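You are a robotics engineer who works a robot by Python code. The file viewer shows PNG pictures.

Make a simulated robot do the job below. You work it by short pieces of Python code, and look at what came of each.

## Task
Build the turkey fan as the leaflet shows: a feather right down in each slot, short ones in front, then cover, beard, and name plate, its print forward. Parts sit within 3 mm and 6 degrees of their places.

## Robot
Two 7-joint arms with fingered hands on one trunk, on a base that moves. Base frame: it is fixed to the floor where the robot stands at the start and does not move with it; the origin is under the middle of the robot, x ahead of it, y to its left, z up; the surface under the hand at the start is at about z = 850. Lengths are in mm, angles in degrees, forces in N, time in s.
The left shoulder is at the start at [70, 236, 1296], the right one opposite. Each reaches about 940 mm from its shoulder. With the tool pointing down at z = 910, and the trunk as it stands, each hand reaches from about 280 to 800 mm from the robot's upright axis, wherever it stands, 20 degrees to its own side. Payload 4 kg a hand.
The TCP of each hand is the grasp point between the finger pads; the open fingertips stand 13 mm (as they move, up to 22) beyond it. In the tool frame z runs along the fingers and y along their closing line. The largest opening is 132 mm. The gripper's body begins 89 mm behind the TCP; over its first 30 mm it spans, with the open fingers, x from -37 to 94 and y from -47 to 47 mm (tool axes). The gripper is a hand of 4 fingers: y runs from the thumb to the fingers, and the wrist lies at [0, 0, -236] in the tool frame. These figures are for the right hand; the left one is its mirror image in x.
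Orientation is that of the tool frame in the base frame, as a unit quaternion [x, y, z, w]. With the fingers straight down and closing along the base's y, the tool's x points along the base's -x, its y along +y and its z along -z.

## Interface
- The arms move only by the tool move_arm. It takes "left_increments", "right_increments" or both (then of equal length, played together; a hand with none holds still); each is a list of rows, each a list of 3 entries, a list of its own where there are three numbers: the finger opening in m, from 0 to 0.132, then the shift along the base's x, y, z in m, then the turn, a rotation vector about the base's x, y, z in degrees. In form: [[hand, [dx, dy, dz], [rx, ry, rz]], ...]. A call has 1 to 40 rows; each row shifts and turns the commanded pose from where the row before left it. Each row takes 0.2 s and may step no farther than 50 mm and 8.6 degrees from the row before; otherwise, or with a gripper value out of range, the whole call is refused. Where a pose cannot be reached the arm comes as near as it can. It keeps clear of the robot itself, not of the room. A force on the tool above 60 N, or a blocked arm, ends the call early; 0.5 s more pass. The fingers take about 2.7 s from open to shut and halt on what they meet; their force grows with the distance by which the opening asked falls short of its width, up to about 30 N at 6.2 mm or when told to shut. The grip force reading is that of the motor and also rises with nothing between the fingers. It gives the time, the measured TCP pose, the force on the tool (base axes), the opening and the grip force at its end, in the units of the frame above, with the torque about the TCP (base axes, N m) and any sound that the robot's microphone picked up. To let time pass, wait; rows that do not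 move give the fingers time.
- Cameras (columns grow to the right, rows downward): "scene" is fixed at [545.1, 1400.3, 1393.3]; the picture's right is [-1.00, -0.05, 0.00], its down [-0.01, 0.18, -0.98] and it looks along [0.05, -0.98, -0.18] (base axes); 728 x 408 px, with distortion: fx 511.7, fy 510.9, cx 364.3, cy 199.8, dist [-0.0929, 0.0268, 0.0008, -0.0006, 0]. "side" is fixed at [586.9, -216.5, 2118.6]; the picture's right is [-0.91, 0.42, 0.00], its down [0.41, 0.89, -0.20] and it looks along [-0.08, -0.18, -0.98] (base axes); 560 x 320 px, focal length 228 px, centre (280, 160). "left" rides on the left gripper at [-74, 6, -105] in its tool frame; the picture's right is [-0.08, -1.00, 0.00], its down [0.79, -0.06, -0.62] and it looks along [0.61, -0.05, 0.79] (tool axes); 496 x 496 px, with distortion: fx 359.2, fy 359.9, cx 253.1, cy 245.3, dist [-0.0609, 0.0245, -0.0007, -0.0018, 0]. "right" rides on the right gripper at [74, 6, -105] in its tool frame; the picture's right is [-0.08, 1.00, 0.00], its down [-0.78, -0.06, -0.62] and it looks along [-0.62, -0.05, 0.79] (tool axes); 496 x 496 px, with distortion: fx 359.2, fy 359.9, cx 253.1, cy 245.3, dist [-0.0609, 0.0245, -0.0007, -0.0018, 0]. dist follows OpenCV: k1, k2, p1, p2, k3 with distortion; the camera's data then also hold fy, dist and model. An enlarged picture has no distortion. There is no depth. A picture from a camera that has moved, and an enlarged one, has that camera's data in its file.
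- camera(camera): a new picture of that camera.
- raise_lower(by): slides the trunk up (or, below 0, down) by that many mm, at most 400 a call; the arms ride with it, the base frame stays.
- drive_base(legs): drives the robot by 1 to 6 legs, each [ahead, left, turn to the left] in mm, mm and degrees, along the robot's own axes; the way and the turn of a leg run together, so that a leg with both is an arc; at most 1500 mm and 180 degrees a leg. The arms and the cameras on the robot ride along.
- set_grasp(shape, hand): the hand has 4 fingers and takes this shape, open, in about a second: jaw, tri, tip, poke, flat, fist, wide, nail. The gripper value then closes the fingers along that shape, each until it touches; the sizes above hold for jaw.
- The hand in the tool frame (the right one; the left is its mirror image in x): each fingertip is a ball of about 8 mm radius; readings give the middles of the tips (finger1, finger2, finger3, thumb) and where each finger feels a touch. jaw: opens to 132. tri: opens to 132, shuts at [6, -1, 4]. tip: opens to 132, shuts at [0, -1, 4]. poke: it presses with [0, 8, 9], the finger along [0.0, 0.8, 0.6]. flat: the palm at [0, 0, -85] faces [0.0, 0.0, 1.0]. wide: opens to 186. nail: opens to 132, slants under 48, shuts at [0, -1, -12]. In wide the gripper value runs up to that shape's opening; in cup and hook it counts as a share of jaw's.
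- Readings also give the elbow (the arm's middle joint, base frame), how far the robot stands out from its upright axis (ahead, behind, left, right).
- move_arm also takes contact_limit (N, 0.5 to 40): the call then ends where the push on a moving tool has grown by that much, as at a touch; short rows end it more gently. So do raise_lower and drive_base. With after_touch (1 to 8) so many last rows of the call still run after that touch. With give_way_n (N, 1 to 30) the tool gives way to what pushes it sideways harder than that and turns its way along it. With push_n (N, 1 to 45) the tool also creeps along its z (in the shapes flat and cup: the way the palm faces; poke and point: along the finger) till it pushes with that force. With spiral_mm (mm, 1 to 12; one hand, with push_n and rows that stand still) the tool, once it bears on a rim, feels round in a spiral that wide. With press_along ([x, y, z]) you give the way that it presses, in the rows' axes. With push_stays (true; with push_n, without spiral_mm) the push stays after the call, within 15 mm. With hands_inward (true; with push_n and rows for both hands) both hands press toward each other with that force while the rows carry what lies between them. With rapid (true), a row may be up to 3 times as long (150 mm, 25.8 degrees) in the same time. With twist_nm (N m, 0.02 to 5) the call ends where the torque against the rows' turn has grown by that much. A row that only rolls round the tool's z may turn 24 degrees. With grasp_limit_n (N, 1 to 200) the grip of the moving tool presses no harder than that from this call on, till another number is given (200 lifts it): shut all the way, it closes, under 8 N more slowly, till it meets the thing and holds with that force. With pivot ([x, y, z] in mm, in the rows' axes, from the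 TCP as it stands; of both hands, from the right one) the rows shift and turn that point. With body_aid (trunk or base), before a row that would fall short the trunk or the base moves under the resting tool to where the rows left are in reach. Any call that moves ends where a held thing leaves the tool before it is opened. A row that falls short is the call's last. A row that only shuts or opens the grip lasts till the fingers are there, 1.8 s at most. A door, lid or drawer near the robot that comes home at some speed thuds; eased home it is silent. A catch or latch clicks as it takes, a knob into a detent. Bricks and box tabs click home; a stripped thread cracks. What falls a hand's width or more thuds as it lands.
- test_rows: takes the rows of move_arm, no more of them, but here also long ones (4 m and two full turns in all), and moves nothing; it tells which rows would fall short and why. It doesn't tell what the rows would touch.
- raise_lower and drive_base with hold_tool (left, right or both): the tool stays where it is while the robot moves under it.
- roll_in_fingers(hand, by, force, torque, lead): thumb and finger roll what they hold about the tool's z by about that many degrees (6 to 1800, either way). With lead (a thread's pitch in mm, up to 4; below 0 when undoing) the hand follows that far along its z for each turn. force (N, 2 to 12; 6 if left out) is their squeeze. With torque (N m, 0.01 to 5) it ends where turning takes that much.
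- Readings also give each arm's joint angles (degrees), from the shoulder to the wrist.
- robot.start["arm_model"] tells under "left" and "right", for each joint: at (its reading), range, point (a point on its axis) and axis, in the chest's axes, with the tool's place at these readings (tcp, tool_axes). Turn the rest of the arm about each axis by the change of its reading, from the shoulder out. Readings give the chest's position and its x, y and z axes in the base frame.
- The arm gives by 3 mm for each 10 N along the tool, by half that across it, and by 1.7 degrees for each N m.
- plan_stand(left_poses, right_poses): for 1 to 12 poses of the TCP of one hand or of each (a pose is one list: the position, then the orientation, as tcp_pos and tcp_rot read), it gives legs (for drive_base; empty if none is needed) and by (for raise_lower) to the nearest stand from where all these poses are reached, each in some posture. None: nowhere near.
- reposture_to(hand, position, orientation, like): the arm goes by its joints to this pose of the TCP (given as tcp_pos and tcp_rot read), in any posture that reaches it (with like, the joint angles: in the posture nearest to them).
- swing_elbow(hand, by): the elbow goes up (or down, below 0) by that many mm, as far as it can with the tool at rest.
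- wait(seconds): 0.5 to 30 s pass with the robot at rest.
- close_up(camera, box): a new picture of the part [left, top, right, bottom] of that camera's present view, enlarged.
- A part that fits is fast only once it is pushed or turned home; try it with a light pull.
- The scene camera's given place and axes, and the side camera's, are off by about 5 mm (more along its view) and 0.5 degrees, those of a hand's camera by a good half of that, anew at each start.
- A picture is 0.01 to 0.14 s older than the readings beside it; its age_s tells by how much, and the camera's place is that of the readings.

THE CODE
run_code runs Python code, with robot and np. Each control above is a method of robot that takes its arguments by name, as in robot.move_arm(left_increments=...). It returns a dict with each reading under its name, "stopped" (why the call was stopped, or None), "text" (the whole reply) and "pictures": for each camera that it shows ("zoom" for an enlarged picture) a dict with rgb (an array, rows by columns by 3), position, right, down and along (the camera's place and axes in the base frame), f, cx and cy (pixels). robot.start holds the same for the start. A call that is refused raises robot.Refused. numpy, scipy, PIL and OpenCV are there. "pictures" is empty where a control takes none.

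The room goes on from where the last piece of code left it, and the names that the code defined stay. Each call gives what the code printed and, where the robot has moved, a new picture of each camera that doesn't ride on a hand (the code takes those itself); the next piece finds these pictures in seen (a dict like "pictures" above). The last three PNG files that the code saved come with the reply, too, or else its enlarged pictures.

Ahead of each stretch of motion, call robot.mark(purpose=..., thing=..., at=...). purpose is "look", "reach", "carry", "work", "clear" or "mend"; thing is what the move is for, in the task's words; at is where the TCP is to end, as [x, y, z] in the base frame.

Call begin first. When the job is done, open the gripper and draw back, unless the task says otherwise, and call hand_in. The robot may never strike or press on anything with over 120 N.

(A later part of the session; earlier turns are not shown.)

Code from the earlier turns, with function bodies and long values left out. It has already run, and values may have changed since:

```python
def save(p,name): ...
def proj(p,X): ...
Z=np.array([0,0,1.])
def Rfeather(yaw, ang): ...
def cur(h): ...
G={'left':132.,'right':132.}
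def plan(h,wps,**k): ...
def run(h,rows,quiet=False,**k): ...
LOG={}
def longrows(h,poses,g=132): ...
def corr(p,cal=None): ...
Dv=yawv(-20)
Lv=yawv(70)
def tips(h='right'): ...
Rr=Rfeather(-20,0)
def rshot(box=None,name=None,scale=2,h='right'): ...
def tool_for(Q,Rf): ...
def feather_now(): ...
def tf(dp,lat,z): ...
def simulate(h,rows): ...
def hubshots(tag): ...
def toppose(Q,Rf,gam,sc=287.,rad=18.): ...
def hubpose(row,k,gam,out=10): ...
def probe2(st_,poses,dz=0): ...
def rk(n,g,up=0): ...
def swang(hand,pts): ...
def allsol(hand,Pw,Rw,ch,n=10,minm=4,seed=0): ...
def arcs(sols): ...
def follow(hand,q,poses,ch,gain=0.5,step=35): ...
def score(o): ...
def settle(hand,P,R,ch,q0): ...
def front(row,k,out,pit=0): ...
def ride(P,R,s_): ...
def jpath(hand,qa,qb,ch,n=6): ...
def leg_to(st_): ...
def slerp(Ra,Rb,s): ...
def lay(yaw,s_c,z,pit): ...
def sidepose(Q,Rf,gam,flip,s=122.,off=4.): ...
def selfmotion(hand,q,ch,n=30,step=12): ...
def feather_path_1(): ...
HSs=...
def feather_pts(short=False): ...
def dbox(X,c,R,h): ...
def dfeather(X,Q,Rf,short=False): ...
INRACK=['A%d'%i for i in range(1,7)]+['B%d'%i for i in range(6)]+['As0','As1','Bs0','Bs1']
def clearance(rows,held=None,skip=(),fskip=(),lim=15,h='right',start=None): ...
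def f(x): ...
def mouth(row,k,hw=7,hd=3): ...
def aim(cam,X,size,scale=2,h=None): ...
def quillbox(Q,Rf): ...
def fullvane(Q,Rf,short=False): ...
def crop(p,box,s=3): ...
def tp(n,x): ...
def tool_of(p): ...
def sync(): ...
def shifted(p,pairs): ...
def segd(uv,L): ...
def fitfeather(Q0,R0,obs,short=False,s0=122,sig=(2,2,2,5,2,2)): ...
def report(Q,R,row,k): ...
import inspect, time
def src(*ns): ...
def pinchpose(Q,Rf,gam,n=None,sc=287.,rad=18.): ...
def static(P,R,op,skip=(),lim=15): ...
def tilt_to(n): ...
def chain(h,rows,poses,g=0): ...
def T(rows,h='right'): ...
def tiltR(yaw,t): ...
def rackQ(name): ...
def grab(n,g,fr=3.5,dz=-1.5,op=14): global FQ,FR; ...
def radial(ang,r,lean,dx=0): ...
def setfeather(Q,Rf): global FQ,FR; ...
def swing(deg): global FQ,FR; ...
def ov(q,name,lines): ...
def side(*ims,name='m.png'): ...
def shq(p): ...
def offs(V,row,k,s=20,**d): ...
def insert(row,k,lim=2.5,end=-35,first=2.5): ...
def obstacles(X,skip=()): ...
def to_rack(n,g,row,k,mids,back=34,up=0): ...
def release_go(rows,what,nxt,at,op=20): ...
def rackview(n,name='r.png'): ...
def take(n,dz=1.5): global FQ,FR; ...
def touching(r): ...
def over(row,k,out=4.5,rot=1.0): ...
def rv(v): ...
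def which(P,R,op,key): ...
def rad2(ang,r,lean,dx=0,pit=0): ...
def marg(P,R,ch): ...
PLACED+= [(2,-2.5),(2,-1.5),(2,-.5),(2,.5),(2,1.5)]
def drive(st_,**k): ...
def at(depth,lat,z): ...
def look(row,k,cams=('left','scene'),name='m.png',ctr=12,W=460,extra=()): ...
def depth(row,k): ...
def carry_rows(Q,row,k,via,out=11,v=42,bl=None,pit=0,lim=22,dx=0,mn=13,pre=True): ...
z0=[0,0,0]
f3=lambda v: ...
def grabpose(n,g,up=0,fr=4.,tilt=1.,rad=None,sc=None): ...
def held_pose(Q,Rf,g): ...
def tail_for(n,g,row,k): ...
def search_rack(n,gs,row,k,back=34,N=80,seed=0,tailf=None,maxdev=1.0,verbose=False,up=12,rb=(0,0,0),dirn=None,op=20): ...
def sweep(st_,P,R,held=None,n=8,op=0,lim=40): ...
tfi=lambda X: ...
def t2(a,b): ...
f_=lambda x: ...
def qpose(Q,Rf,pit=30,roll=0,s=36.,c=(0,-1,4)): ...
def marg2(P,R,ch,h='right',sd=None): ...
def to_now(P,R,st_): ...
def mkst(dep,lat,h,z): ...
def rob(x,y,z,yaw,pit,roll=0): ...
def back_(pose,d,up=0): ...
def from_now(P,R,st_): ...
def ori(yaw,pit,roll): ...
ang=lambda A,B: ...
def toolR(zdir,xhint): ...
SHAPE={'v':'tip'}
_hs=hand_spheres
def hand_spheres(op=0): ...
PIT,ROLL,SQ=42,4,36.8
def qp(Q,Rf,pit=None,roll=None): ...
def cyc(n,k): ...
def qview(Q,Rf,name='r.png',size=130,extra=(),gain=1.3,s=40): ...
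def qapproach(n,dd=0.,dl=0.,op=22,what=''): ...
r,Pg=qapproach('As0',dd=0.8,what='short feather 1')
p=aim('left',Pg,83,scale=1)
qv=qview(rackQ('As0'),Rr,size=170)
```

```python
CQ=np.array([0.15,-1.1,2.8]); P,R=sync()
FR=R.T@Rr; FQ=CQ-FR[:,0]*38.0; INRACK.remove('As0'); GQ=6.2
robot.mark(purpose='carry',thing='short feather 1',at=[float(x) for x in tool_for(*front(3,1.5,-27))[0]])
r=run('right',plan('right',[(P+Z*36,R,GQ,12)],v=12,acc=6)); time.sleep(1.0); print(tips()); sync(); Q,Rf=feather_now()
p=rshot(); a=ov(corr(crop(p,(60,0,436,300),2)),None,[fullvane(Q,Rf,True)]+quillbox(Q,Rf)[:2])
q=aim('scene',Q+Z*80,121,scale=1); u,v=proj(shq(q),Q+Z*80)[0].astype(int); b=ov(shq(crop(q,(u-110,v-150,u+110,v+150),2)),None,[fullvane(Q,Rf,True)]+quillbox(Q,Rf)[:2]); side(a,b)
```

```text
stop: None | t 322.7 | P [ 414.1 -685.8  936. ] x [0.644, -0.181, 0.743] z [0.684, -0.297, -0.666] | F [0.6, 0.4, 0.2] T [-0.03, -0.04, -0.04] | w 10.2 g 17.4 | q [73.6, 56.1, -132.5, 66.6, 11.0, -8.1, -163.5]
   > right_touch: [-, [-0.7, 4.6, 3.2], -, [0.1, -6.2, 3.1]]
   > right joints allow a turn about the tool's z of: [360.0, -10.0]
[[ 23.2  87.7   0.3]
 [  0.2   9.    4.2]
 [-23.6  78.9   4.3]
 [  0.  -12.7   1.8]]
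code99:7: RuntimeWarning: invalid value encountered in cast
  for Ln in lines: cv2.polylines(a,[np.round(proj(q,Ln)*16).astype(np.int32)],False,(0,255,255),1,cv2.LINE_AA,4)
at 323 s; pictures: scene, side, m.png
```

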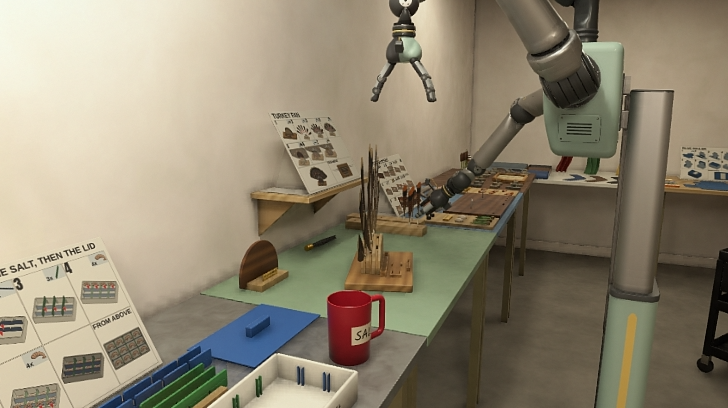

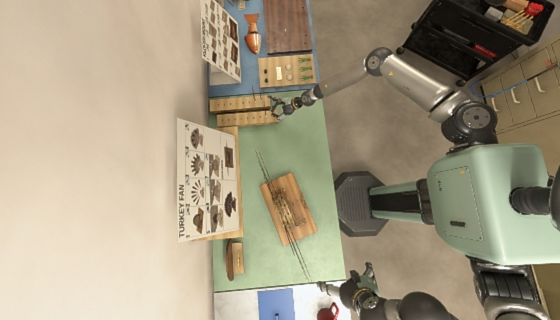

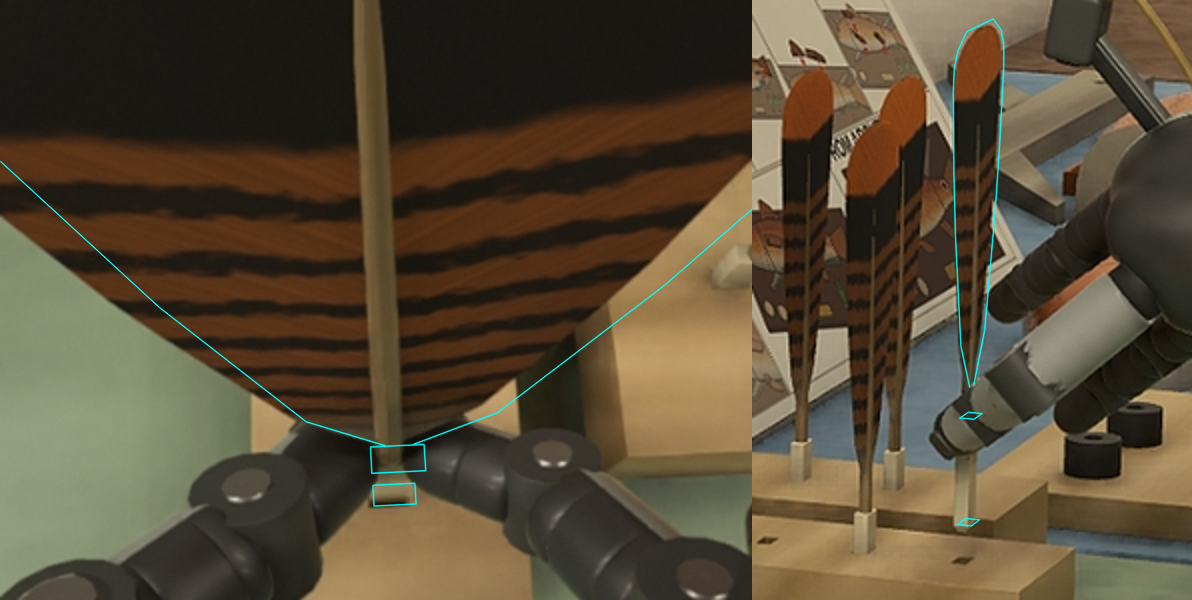

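```python
r=run('right',[[GQ/1000,z0,z0]]*2,grasp_limit_n=8); time.sleep(1.0); print(tips())
```

```text
stop: None | t 323.6 | P [ 414.4 -685.4  935.7] x [0.644, -0.182, 0.743] z [0.685, -0.295, -0.666] | F [-1.2, -0.4, -0.1] T [0.0, 0.01, -0.01] | w 9.3 g 8.7 | q [73.5, 56.0, -132.5, 66.6, 11.0, -8.1, -163.5]
   > left_mean force: [-0.25, -0.3, -0.1]
   > right_mean force: [-0.26, -0.06, -0.31]
   > right_touch: [-, [-0.1, 3.6, 3.8], -, [0.1, -5.7, 2.8]]
   > right joints allow a turn about the tool's z of: [360.0, -10.0]
[[ 22.8  83.7   2.2]
 [ -0.3  10.1   3.9]
 [-23.6  78.9   4.3]
 [  0.  -12.7   1.8]]
at 324 s; pictures: scene, side
```

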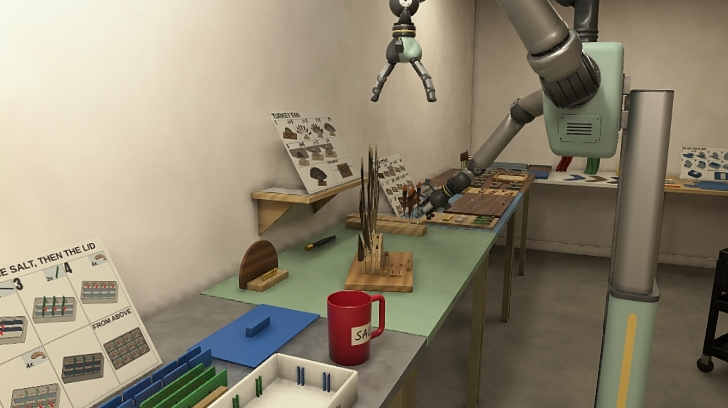

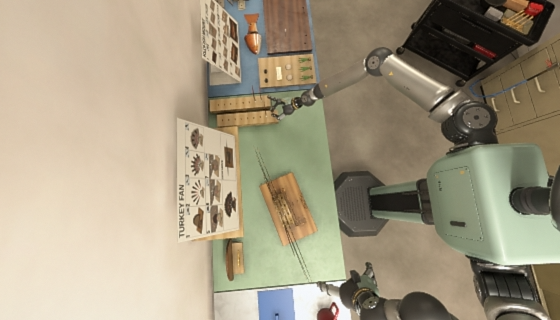

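```python
SP={'v':[(23,84,2),(-23,79,4)]}
def hand_spheres(op=0):
    S=_hs(op)
    if SHAPE['v']=='jaw': return S
    keep=[s for s in S if not(abs(abs(s[0])-23)<.1 and s[1]>0)]
    for tp in (SP['v'] if op<9 else [(23,101,-11),(-23,101,-11)]):
        for f in np.linspace(0,1,9): keep.append((tp[0],tp[1]+(32-tp[1])*f,tp[2]+(-88-tp[2])*f,8+min(2,f*8)))
    return np.array(keep,float)
P,R=sync(); M_,R_=front(3,1.5,12)
mid=tool_for(np.array([440,-400,965.]),Rfeather(-10,15)); end=tool_for(M_-R_[:,2]*35,R_)
rows=plan('right',[(P+Z*15-Dv*30+Lv*25,R,GQ),(*mid,GQ),(*end,GQ,25)],v=36,w=6,acc=7,blend=[30,120])
print(clearance(rows,held=(FQ,FR,True),lim=25),T(chain('right',rows,[tool_for(*front(3,1.5,6)),tool_for(*front(3,1.5,-28))],g=GQ)))
```

```text
{('feather', 'rackA'): (13.1, 1)} 28 rows: every row is in reach
at 324 s; pictures: scene, side
```

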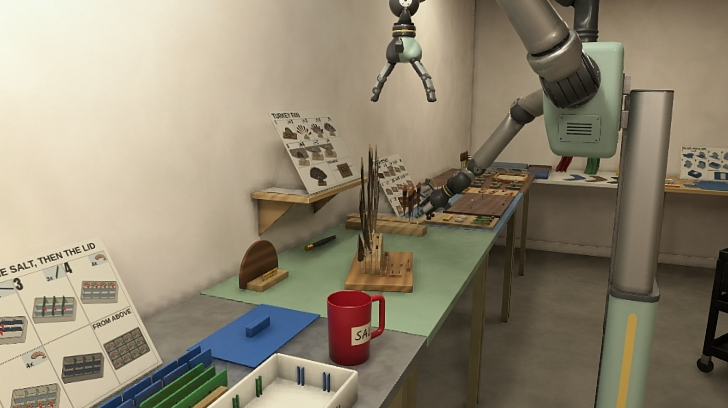

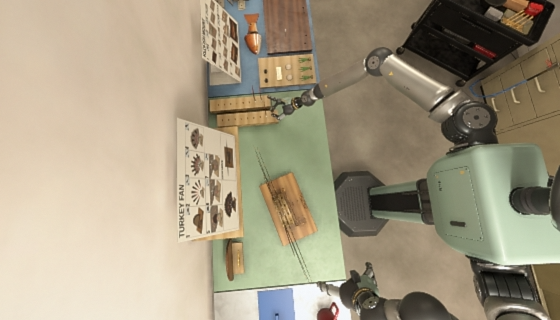

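```python
YAW=8
def qp(Q,Rf,pit=None,roll=None,yaw=None):
    P,R=qpose(Q,Rf,PIT if pit is None else pit,ROLL if roll is None else roll,38.0,CQ); C=Q+Rf[:,0]*38; R=rv(-Rf[:,0]*(YAW if yaw is None else yaw))@R; return C-R@CQ,R
for pit,roll,yaw in [(42,4,0),(42,2,8),(38,2,7),(34,2,6),(30,2,5)]:
    PIT,ROLL,YAW=pit,roll,yaw; d={}
    for k in (1.5,.5,-.5,-1.5):
        m={}
        for o in (8,-4,-16,-27):
            for key,v in static(*qp(*front(3,k,o)),8,lim=9).items():
                if key!='hub': m[key]=min(m.get(key,99),v)
        d[k]=min(list(m.values())+[9])
        PLACED.append((3,k))
    del PLACED[-4:]
    c1=cyc('As0',1.5); c2=cyc('As1',.5)
    print(pit,roll,yaw,d,T(longrows('right',c1[1:]+c2[:6],g=20))[:140])
```

```text
42 4 0 {1.5: -6.2, 0.5: -6.2, -0.5: -6.2, -1.5: 2.1} 12 rows: every row is in reach
42 2 8 {1.5: 4.6, 0.5: 5.7, -0.5: 4.6, -1.5: -1.3} 12 rows: every row is in reach
38 2 7 {1.5: 4.7, 0.5: 5.4, -0.5: 4.7, -1.5: -2.2} 12 rows: every row is in reach
34 2 6 {1.5: 4.9, 0.5: 5.2, -0.5: 4.9, -1.5: -3.0} 12 rows: right SHORT: row 3, 7 (row 3: joint 3, 7 at its end ; short by 424.0 mm and 34.0 degrees; alt posture; )
30 2 5 {1.5: 5.1, 0.5: 5.1, -0.5: 5.1, -1.5: -3.6} 12 rows: right SHORT: row 3, 4, 7, 8, 9, 10 (row 3: joint 3, 7 at its end ; short by 481.0 mm and 38.0 degrees; alt posture; )
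at 324 s; pictures: scene, side
```

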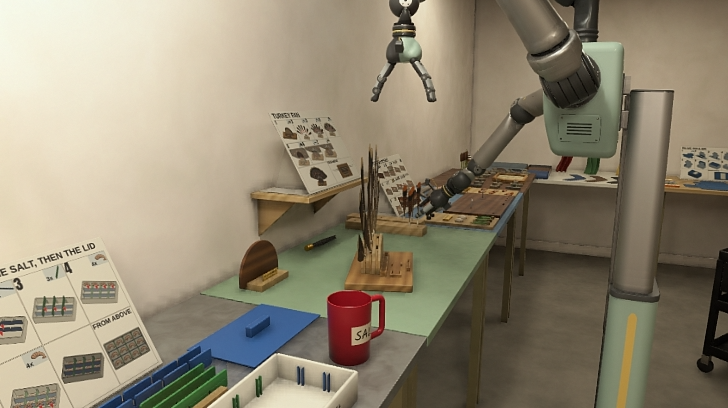

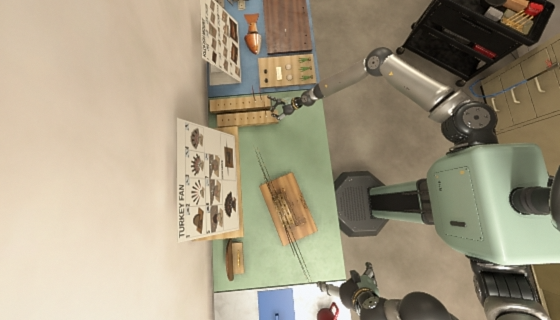

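```python
PIT,ROLL,YAW=42,2,8; P,R=sync()
robot.mark(purpose='mend',thing='short feather 1',at=[float(x) for x in P-Z*36])
rows=[[GQ/1000,f3(-Z*d),z0] for d in (4,4,3,3,4.5,4.5,4.5,4.5,3.7)]
r=run('right',rows,contact_limit=3); time.sleep(.8); print(sync()[0]-P,tips())
qv=qview(rackQ('As0'),Rr,size=170)
```

```text
stop: None | t 325.7 | P [ 412.8 -684.9  900.3] x [0.644, -0.182, 0.743] z [0.685, -0.295, -0.666] | F [-0.2, 0.3, -0.2] T [0.0, -0.02, 0.0] | w 8.9 g 8.0 | q [67.0, 51.5, -131.3, 58.5, 14.2, -6.4, -161.1]
   > right_touch: [-, [-0.3, 3.8, 4.0], -, [0.1, -6.0, 3.0]]
   > right joints allow a turn about the tool's z of: [360.0, -20.0]
[  0.42   0.29 -34.66] [[ 22.8  83.7   2.2]
 [ -0.3  10.1   3.9]
 [-23.6  78.9   4.3]
 [  0.8 -12.5   3.5]]
at 326 s; pictures: scene, side, r.png
```

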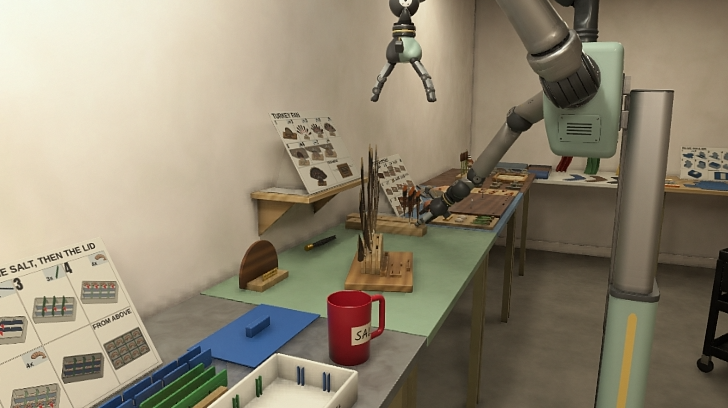

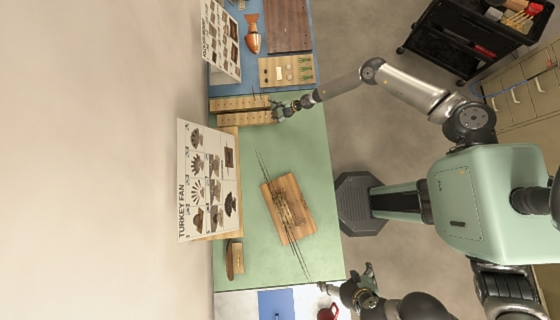

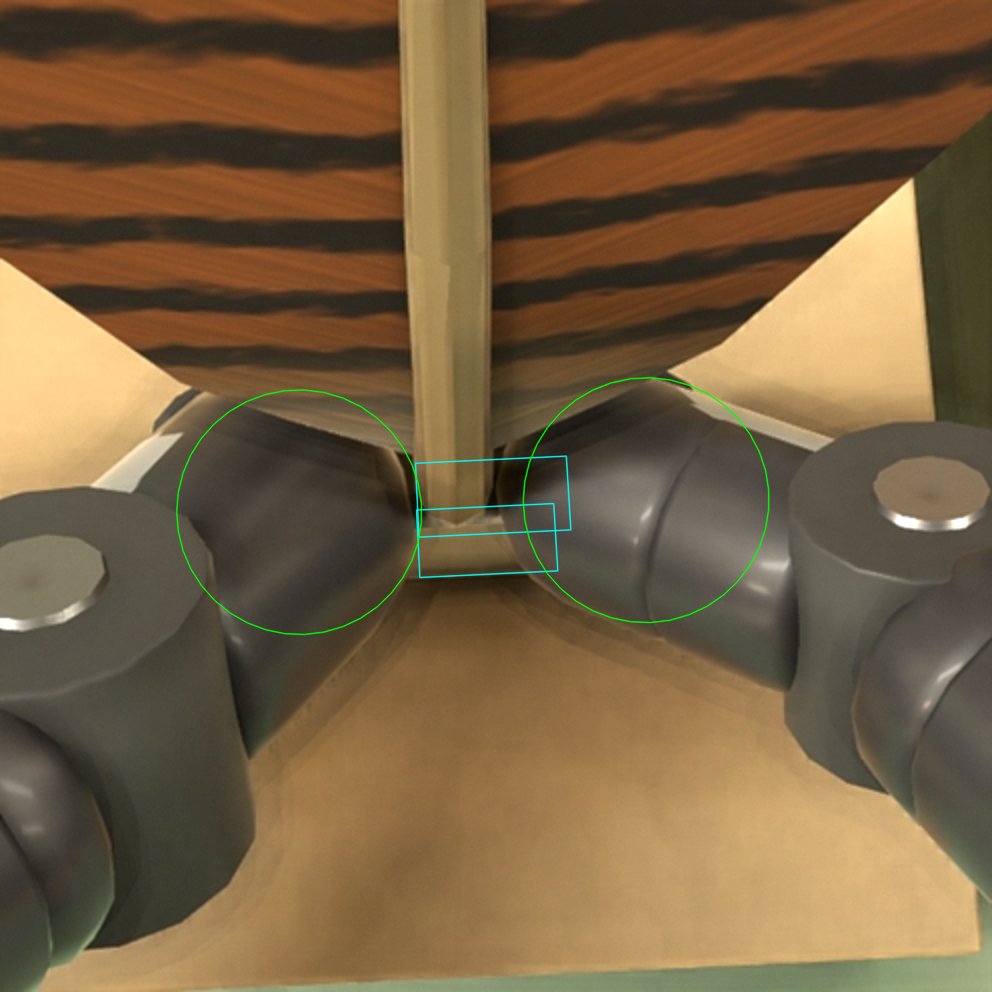

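```python
P,R=sync(); C=P+R@CQ; Rn=qp(rackQ('As0'),Rr)[1]; Pn=C-Rn@CQ+Dv*0.2
run('right',[[0.017,z0,z0]],quiet=True)
rows=plan('right',[(Pn,Rn,17)],v=20,w=4,acc=10); r=run('right',rows); time.sleep(.8); print(tips())
qv=qview(rackQ('As0'),Rr,size=170)
```

```text
stop: None | t 328.5 | P [ 413.5 -684.8  902.4] x [0.603, -0.289, 0.743] z [0.646, -0.369, -0.668] | F [-0.3, 0.5, -0.8] T [0.02, -0.02, -0.02] | w 18.4 g 0.1 | q [67.2, 51.8, -128.5, 61.7, 10.0, -13.1, -156.2]
   > right joints allow a turn about the tool's z of: [360.0, -20.0]
[[ 23.1 103.8 -11.9]
 [ -0.1  16.3   5.5]
 [-22.7  99.5  -9.8]
 [  0.1 -17.1   2.9]]
at 329 s; pictures: scene, side, r.png
```

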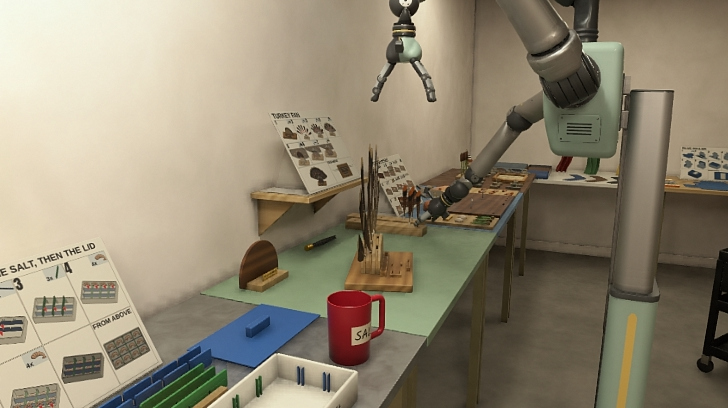

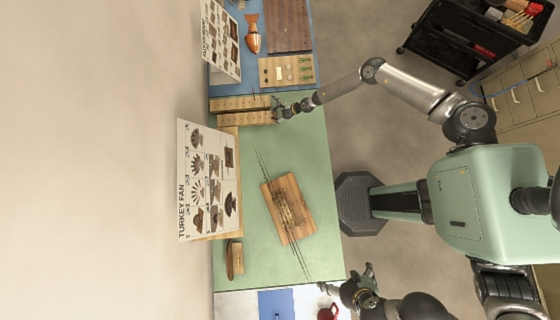

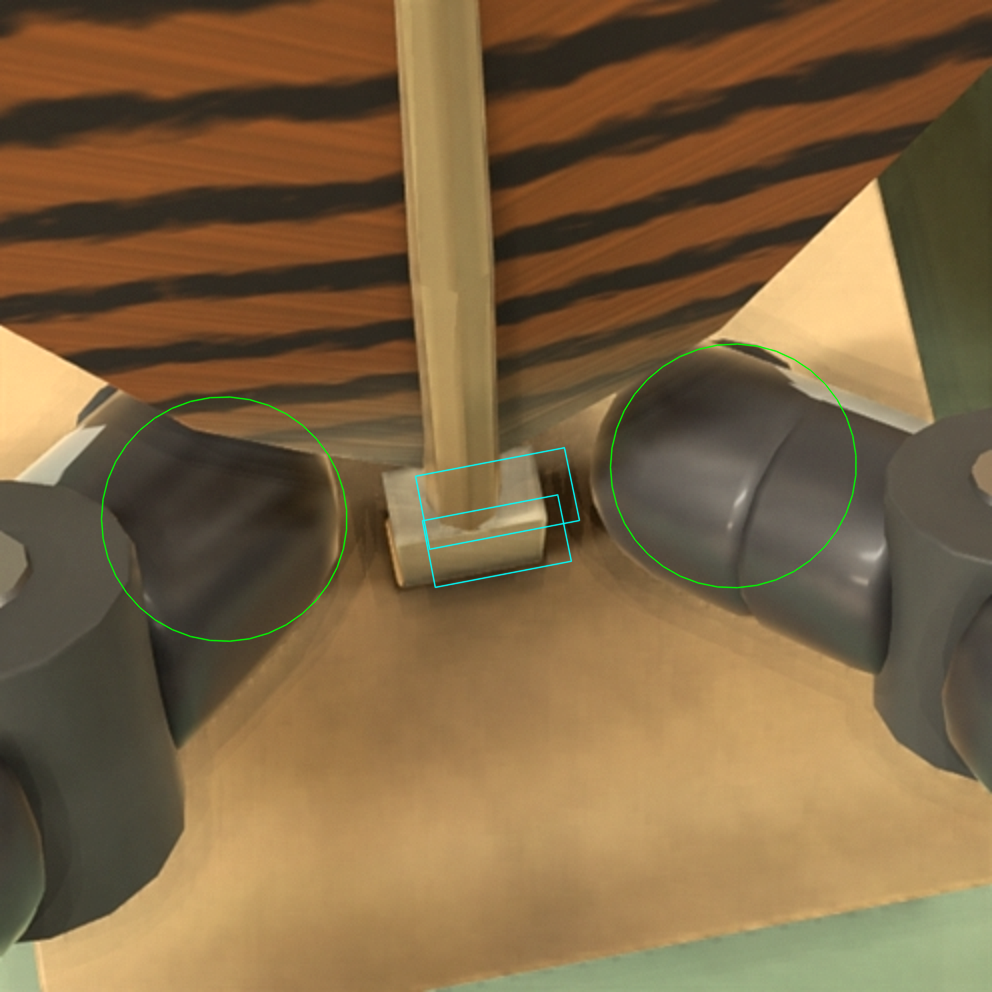

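```python
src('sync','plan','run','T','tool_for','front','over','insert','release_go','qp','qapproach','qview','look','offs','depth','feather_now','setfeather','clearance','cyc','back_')
print(INRACK, PLACED)
print(cur('right'))
```

```text
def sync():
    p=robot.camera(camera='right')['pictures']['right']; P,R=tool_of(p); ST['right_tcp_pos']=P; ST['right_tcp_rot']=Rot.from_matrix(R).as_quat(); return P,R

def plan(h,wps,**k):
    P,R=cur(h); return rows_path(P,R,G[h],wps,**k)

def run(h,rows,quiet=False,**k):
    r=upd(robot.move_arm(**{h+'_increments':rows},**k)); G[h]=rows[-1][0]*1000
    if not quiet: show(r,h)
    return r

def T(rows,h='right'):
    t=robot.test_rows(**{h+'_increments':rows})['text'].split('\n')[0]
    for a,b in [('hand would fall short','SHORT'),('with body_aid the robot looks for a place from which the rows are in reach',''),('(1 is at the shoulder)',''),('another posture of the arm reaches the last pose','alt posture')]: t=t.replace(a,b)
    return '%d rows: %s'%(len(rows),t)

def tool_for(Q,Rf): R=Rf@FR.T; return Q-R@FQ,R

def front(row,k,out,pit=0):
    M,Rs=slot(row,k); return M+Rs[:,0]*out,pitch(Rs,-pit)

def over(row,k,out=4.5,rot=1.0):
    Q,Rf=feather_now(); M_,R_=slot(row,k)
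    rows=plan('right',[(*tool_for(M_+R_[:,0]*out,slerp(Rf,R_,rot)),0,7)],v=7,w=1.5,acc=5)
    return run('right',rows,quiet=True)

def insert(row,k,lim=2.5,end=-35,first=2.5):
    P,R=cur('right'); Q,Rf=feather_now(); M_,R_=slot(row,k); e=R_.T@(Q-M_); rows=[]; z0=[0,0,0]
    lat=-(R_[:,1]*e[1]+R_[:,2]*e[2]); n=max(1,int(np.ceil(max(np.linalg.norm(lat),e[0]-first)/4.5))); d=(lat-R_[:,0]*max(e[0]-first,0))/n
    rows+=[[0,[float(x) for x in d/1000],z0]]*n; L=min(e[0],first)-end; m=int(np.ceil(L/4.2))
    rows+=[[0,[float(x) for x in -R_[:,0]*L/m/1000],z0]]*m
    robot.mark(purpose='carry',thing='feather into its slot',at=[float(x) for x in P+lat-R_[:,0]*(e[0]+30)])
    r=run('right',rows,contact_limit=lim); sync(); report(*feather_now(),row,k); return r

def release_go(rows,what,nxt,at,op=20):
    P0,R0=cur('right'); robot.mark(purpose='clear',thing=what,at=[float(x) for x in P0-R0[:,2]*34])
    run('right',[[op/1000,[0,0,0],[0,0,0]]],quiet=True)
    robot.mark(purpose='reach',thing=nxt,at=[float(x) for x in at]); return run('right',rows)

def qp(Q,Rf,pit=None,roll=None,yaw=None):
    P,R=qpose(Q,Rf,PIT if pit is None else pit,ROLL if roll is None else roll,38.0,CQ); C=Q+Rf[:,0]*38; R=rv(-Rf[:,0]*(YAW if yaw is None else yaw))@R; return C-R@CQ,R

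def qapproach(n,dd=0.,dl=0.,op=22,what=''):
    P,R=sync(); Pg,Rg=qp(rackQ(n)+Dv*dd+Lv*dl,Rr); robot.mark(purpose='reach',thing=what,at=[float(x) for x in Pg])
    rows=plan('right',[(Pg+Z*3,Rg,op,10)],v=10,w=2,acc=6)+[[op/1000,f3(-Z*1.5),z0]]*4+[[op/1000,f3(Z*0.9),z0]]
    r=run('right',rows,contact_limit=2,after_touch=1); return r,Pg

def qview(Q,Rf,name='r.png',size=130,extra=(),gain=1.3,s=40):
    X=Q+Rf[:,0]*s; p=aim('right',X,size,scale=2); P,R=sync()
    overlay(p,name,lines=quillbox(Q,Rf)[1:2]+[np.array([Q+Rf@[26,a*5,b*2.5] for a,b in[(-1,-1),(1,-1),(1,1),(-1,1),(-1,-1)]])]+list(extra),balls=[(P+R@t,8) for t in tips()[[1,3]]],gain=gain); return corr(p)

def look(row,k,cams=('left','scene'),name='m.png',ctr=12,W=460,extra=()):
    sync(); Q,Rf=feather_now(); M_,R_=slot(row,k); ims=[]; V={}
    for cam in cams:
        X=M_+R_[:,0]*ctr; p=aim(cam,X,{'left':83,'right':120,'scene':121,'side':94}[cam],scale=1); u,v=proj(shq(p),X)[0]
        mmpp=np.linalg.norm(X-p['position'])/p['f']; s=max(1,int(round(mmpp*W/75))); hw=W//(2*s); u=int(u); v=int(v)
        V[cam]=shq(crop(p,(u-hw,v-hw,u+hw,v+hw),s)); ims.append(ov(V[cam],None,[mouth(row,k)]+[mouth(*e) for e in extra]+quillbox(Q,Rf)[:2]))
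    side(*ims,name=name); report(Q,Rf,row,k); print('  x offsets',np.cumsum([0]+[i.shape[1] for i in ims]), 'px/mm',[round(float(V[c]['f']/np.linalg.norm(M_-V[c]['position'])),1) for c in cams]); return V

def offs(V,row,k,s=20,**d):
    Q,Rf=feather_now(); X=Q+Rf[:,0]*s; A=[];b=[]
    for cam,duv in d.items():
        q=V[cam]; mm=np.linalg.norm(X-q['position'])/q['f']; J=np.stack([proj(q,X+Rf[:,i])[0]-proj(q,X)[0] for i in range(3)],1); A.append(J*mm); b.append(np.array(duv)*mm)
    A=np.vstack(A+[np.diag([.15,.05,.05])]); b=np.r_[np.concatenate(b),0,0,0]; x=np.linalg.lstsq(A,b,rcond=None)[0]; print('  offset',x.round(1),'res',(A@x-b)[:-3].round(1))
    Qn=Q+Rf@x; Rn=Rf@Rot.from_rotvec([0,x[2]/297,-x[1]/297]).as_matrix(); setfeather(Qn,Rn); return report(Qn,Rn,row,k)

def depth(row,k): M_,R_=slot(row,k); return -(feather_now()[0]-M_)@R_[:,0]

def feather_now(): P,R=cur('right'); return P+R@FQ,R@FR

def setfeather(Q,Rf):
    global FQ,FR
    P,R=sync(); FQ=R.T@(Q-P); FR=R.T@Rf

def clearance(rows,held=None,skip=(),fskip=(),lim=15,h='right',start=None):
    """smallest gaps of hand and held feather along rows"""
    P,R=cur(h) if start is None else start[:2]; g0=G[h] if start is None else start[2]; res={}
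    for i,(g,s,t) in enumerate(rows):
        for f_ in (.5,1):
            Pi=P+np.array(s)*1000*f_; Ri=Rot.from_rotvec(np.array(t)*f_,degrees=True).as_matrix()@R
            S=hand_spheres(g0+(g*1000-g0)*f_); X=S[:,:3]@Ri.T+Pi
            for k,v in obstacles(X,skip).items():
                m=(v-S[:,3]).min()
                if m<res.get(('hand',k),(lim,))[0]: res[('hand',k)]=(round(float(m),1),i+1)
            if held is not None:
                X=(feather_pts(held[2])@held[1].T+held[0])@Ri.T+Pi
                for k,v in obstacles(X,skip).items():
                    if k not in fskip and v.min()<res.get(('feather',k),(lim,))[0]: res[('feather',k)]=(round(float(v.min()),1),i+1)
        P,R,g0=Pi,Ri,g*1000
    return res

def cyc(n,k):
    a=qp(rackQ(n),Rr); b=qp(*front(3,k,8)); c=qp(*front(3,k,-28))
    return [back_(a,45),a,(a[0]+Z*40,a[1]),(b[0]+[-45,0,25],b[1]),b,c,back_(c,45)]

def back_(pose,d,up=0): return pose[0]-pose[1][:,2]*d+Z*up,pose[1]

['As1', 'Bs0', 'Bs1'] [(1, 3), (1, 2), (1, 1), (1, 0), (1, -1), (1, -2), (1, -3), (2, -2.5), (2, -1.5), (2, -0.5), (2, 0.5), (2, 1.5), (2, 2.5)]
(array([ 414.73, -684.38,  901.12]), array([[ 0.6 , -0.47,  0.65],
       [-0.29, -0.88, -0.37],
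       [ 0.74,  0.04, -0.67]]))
at 329 s; pictures: none, as the robot has not moved
```

```python
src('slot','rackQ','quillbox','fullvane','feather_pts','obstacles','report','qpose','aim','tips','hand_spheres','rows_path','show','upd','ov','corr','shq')
print(FQ,FR,CQ,GQ, SHAPE, G)
p=qview(rackQ('As0'),Rr,size=200,s=38)
```

```text
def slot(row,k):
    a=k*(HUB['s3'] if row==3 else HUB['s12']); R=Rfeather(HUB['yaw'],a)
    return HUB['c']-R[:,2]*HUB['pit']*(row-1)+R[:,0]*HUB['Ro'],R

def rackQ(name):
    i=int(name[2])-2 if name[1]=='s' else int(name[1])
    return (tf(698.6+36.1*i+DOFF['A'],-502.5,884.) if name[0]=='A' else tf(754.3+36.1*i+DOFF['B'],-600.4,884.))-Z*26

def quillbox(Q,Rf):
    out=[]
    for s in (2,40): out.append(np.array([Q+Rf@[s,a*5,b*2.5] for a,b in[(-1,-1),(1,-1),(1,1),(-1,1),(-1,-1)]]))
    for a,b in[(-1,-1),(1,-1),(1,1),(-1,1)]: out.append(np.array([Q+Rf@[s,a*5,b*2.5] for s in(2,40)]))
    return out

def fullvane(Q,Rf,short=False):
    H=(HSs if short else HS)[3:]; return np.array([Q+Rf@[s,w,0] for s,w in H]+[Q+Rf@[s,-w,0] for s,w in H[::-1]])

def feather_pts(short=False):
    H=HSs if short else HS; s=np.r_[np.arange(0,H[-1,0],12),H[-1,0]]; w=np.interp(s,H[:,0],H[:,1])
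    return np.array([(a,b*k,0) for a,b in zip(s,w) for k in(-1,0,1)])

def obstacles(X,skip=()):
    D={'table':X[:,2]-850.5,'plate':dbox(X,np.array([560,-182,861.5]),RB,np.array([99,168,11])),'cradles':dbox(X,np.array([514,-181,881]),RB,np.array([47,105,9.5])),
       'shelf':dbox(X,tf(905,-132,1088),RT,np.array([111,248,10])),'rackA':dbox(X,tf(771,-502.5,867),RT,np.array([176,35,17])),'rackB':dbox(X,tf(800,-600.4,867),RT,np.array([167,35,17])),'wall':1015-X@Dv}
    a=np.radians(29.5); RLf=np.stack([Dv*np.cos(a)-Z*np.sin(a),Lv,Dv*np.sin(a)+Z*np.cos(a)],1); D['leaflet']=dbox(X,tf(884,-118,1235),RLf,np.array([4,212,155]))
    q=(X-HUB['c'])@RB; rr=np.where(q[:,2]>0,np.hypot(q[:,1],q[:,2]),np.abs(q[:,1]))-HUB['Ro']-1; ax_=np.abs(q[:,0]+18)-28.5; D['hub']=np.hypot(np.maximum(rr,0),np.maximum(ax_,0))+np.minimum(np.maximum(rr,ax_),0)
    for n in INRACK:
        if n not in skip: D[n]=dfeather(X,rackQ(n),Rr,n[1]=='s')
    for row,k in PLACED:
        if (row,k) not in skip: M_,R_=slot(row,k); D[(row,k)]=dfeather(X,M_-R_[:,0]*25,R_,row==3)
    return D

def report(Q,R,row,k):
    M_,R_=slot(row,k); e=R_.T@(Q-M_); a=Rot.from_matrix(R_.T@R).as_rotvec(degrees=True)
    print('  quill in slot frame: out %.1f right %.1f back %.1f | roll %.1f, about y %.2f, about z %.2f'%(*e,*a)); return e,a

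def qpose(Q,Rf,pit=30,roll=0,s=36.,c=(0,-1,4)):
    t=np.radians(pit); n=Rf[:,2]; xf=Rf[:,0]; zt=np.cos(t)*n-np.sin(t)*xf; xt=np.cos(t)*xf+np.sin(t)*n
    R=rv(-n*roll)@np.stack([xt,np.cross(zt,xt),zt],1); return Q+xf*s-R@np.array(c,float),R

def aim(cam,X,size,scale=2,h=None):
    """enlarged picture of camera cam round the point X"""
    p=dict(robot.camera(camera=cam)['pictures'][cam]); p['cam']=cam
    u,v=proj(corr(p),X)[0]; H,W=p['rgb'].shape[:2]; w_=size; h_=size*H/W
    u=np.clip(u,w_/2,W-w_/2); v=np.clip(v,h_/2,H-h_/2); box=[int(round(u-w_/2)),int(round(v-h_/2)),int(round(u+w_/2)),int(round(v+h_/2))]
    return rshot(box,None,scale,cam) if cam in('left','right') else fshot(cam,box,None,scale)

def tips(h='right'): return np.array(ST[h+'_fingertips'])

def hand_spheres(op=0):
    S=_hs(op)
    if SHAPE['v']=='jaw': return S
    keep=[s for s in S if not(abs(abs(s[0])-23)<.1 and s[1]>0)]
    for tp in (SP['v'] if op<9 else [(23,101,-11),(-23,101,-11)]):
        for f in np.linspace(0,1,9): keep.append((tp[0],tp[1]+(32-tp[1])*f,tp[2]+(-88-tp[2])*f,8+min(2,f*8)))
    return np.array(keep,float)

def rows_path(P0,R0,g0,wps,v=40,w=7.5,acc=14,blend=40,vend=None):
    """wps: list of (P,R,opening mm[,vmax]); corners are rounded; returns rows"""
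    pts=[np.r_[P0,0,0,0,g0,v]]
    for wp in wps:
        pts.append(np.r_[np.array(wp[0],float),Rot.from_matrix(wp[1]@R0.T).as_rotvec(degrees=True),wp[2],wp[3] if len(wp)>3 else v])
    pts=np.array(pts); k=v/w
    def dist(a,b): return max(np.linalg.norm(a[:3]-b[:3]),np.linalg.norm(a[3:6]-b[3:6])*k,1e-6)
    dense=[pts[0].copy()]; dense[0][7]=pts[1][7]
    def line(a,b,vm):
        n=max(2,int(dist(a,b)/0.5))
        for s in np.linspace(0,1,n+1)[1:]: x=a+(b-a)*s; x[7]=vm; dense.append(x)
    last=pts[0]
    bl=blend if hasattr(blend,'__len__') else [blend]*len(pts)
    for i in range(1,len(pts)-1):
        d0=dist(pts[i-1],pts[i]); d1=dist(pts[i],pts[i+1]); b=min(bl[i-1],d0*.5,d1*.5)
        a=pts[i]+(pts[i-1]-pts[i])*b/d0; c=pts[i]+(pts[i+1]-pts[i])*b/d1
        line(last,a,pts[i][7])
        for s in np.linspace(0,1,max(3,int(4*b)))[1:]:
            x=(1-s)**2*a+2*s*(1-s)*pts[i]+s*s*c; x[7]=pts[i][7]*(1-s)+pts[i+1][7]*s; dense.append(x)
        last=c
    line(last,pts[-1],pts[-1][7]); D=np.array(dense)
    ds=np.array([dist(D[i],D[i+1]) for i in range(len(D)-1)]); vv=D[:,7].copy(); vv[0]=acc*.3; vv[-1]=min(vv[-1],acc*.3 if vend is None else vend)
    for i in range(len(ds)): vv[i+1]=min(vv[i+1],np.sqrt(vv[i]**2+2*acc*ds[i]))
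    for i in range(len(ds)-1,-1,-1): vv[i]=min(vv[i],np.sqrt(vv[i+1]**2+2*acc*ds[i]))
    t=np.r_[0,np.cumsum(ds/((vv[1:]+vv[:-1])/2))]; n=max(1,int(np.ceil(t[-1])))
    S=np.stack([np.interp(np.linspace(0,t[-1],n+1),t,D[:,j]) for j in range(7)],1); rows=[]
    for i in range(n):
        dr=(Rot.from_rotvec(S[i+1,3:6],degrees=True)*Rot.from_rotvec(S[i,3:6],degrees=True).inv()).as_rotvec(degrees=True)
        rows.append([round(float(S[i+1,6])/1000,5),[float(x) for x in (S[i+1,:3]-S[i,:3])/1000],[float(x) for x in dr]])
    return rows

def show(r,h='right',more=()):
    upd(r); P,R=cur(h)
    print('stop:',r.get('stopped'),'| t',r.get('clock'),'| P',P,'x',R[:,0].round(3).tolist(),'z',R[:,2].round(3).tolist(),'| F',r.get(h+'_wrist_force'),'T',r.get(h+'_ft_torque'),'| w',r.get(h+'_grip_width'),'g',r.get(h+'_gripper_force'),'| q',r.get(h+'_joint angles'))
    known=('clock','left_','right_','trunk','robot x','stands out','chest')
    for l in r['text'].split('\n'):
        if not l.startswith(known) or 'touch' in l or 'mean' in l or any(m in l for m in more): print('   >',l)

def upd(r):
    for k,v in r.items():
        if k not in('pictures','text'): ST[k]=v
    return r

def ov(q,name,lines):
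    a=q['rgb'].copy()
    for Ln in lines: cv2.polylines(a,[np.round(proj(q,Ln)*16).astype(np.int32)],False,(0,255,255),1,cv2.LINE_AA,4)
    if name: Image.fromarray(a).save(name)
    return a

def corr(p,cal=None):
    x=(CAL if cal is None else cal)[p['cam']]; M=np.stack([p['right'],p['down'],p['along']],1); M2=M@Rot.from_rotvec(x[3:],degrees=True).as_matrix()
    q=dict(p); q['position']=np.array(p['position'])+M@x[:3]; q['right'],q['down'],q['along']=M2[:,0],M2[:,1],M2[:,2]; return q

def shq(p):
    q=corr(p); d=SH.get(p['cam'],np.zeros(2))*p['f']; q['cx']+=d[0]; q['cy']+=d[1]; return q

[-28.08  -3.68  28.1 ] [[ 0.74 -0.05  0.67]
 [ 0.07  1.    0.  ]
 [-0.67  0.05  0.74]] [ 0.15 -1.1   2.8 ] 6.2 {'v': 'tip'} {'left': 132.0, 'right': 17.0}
at 329 s; pictures: r.png
```

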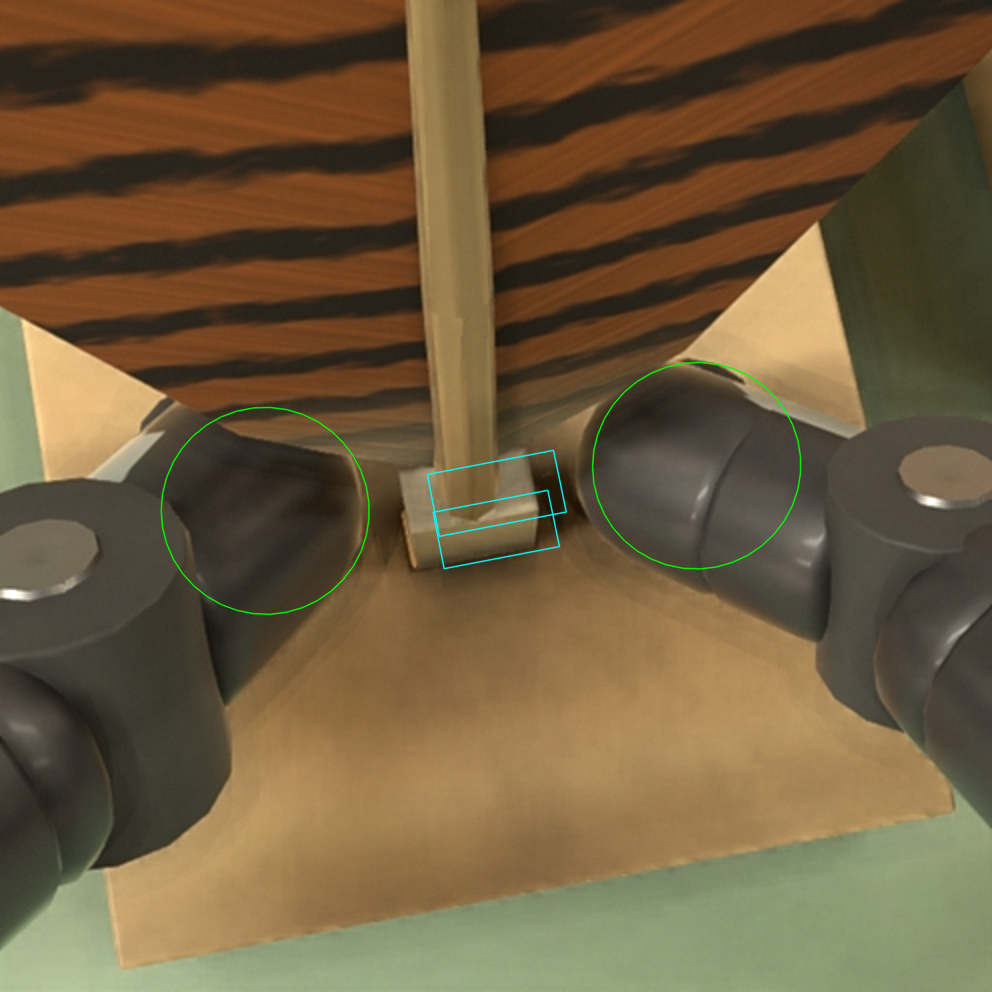

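```python
P,R=sync()
robot.mark(purpose='reach',thing='short feather',at=[float(x) for x in P-Z*0.7])
r=run('right',[[GQ/1000,f3(-Z*0.7),z0],[GQ/1000,z0,z0],[GQ/1000,z0,z0]],grasp_limit_n=16)
import time; time.sleep(1.5)
p=qview(rackQ('As0'),Rr,size=200,s=38); print(tips())
```

```text
stop: None | t 330.0 | P [ 414.4 -685.7  901.5] x [0.605, -0.288, 0.742] z [0.647, -0.366, -0.669] | F [0.6, -0.3, 1.6] T [0.03, -0.04, 0.03] | w 10.4 g 7.1 | q [67.2, 51.7, -128.5, 61.4, 10.0, -12.9, -156.2]
   > left_mean force: [0.1, -0.12, -0.3]
   > right_mean force: [0.44, -0.3, 0.9]
   > right_touch: [-, [-2.2, 4.1, 4.2], -, [-0.9, -6.1, 3.7]]
   > right joints allow a turn about the tool's z of: [360.0, -20.0]
[[ 22.7  91.3  -2.8]
 [  0.8   8.8   3.9]
 [-23.1  90.7  -2.7]
 [ -0.1 -11.7   2.3]]
at 330 s; pictures: scene, side, r.png
```

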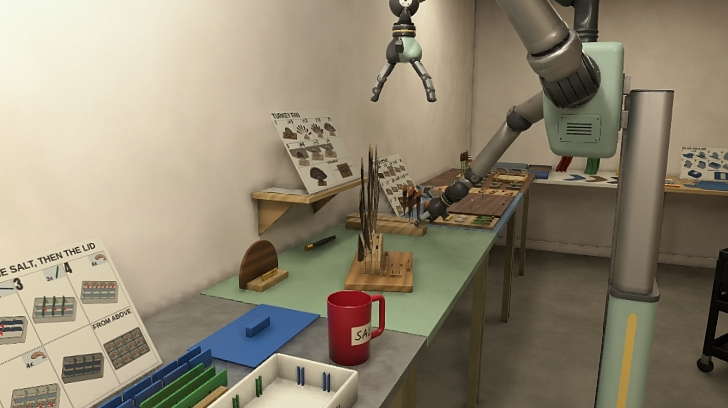

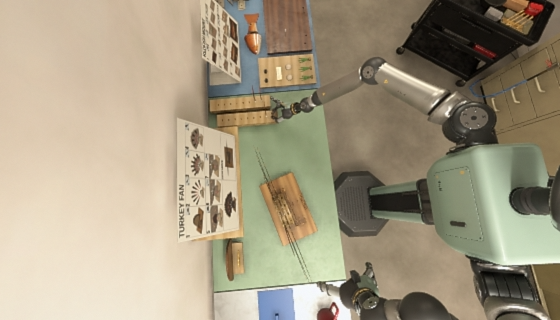

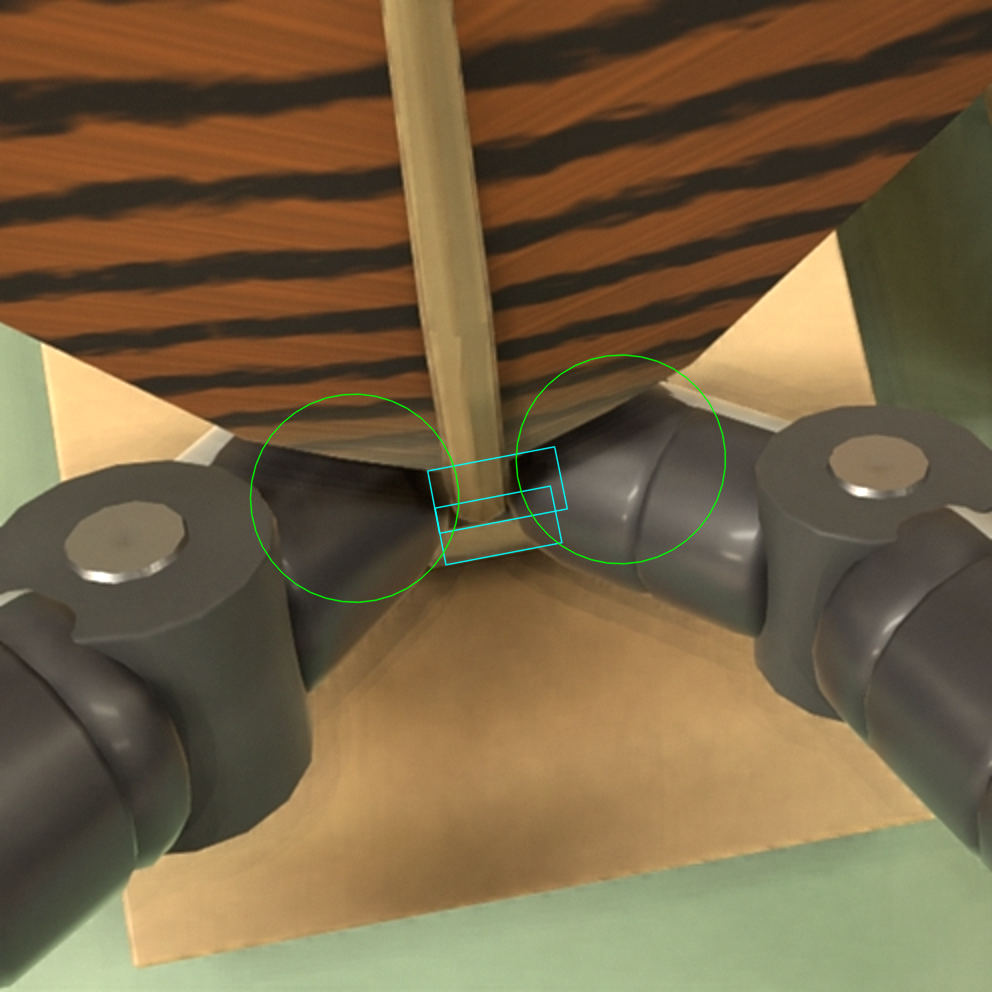

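```python
P,R=sync(); FR=R.T@Rr; FQ=CQ-FR[:,0]*38
p=rshot([0,0,496,496],None,2,'right'); Q,Rf=feather_now()
ov(shq(p),'a.png',[fullvane(Q,Rf,True),np.array([Q+Rf[:,0]*s for s in(40,150)])])
wps=[(P+Z*34,R,GQ,9),(P+Z*52-Dv*30+Lv*25,R,GQ,20),(*tool_for(np.array([440,-400,965.]),Rfeather(-10,15)),GQ)]
Pf,Rf_=tool_for(*front(3,1.5,12)); wps+=[(Pf+[-35,0,0],Rf_,GQ,25),(Pf,Rf_,GQ,12)]
rows=plan('right',wps,v=36,w=6,acc=7,blend=[12,25,60,25]); print(T(rows)); print(clearance(rows,held=(FQ,FR,True)))
print(HSs)
```

```text
30 rows: every row is in reach
{('hand', 'rackA'): (6.8, 1), ('feather', 'table'): (12.9, 1), ('feather', 'rackA'): (-16.1, 1), ('feather', 'hub'): (10.7, 29), ('hand', (2, 0.5)): (5.4, 30), ('hand', (2, 1.5)): (9.5, 30), ('hand', (2, 2.5)): (4.9, 30)}
[[  0.    5. ]
 [ 40.    5. ]
 [ 41.    2.4]
 [ 50.5   2.4]
 [ 67.5  14.2]
 [108.   23.7]
 [131.   27.3]
 [158.5  30.1]
 [166.2  29.5]
 [172.   25.8]
 [177.3  15.8]]
at 330 s; pictures: scene, side, a.png
```

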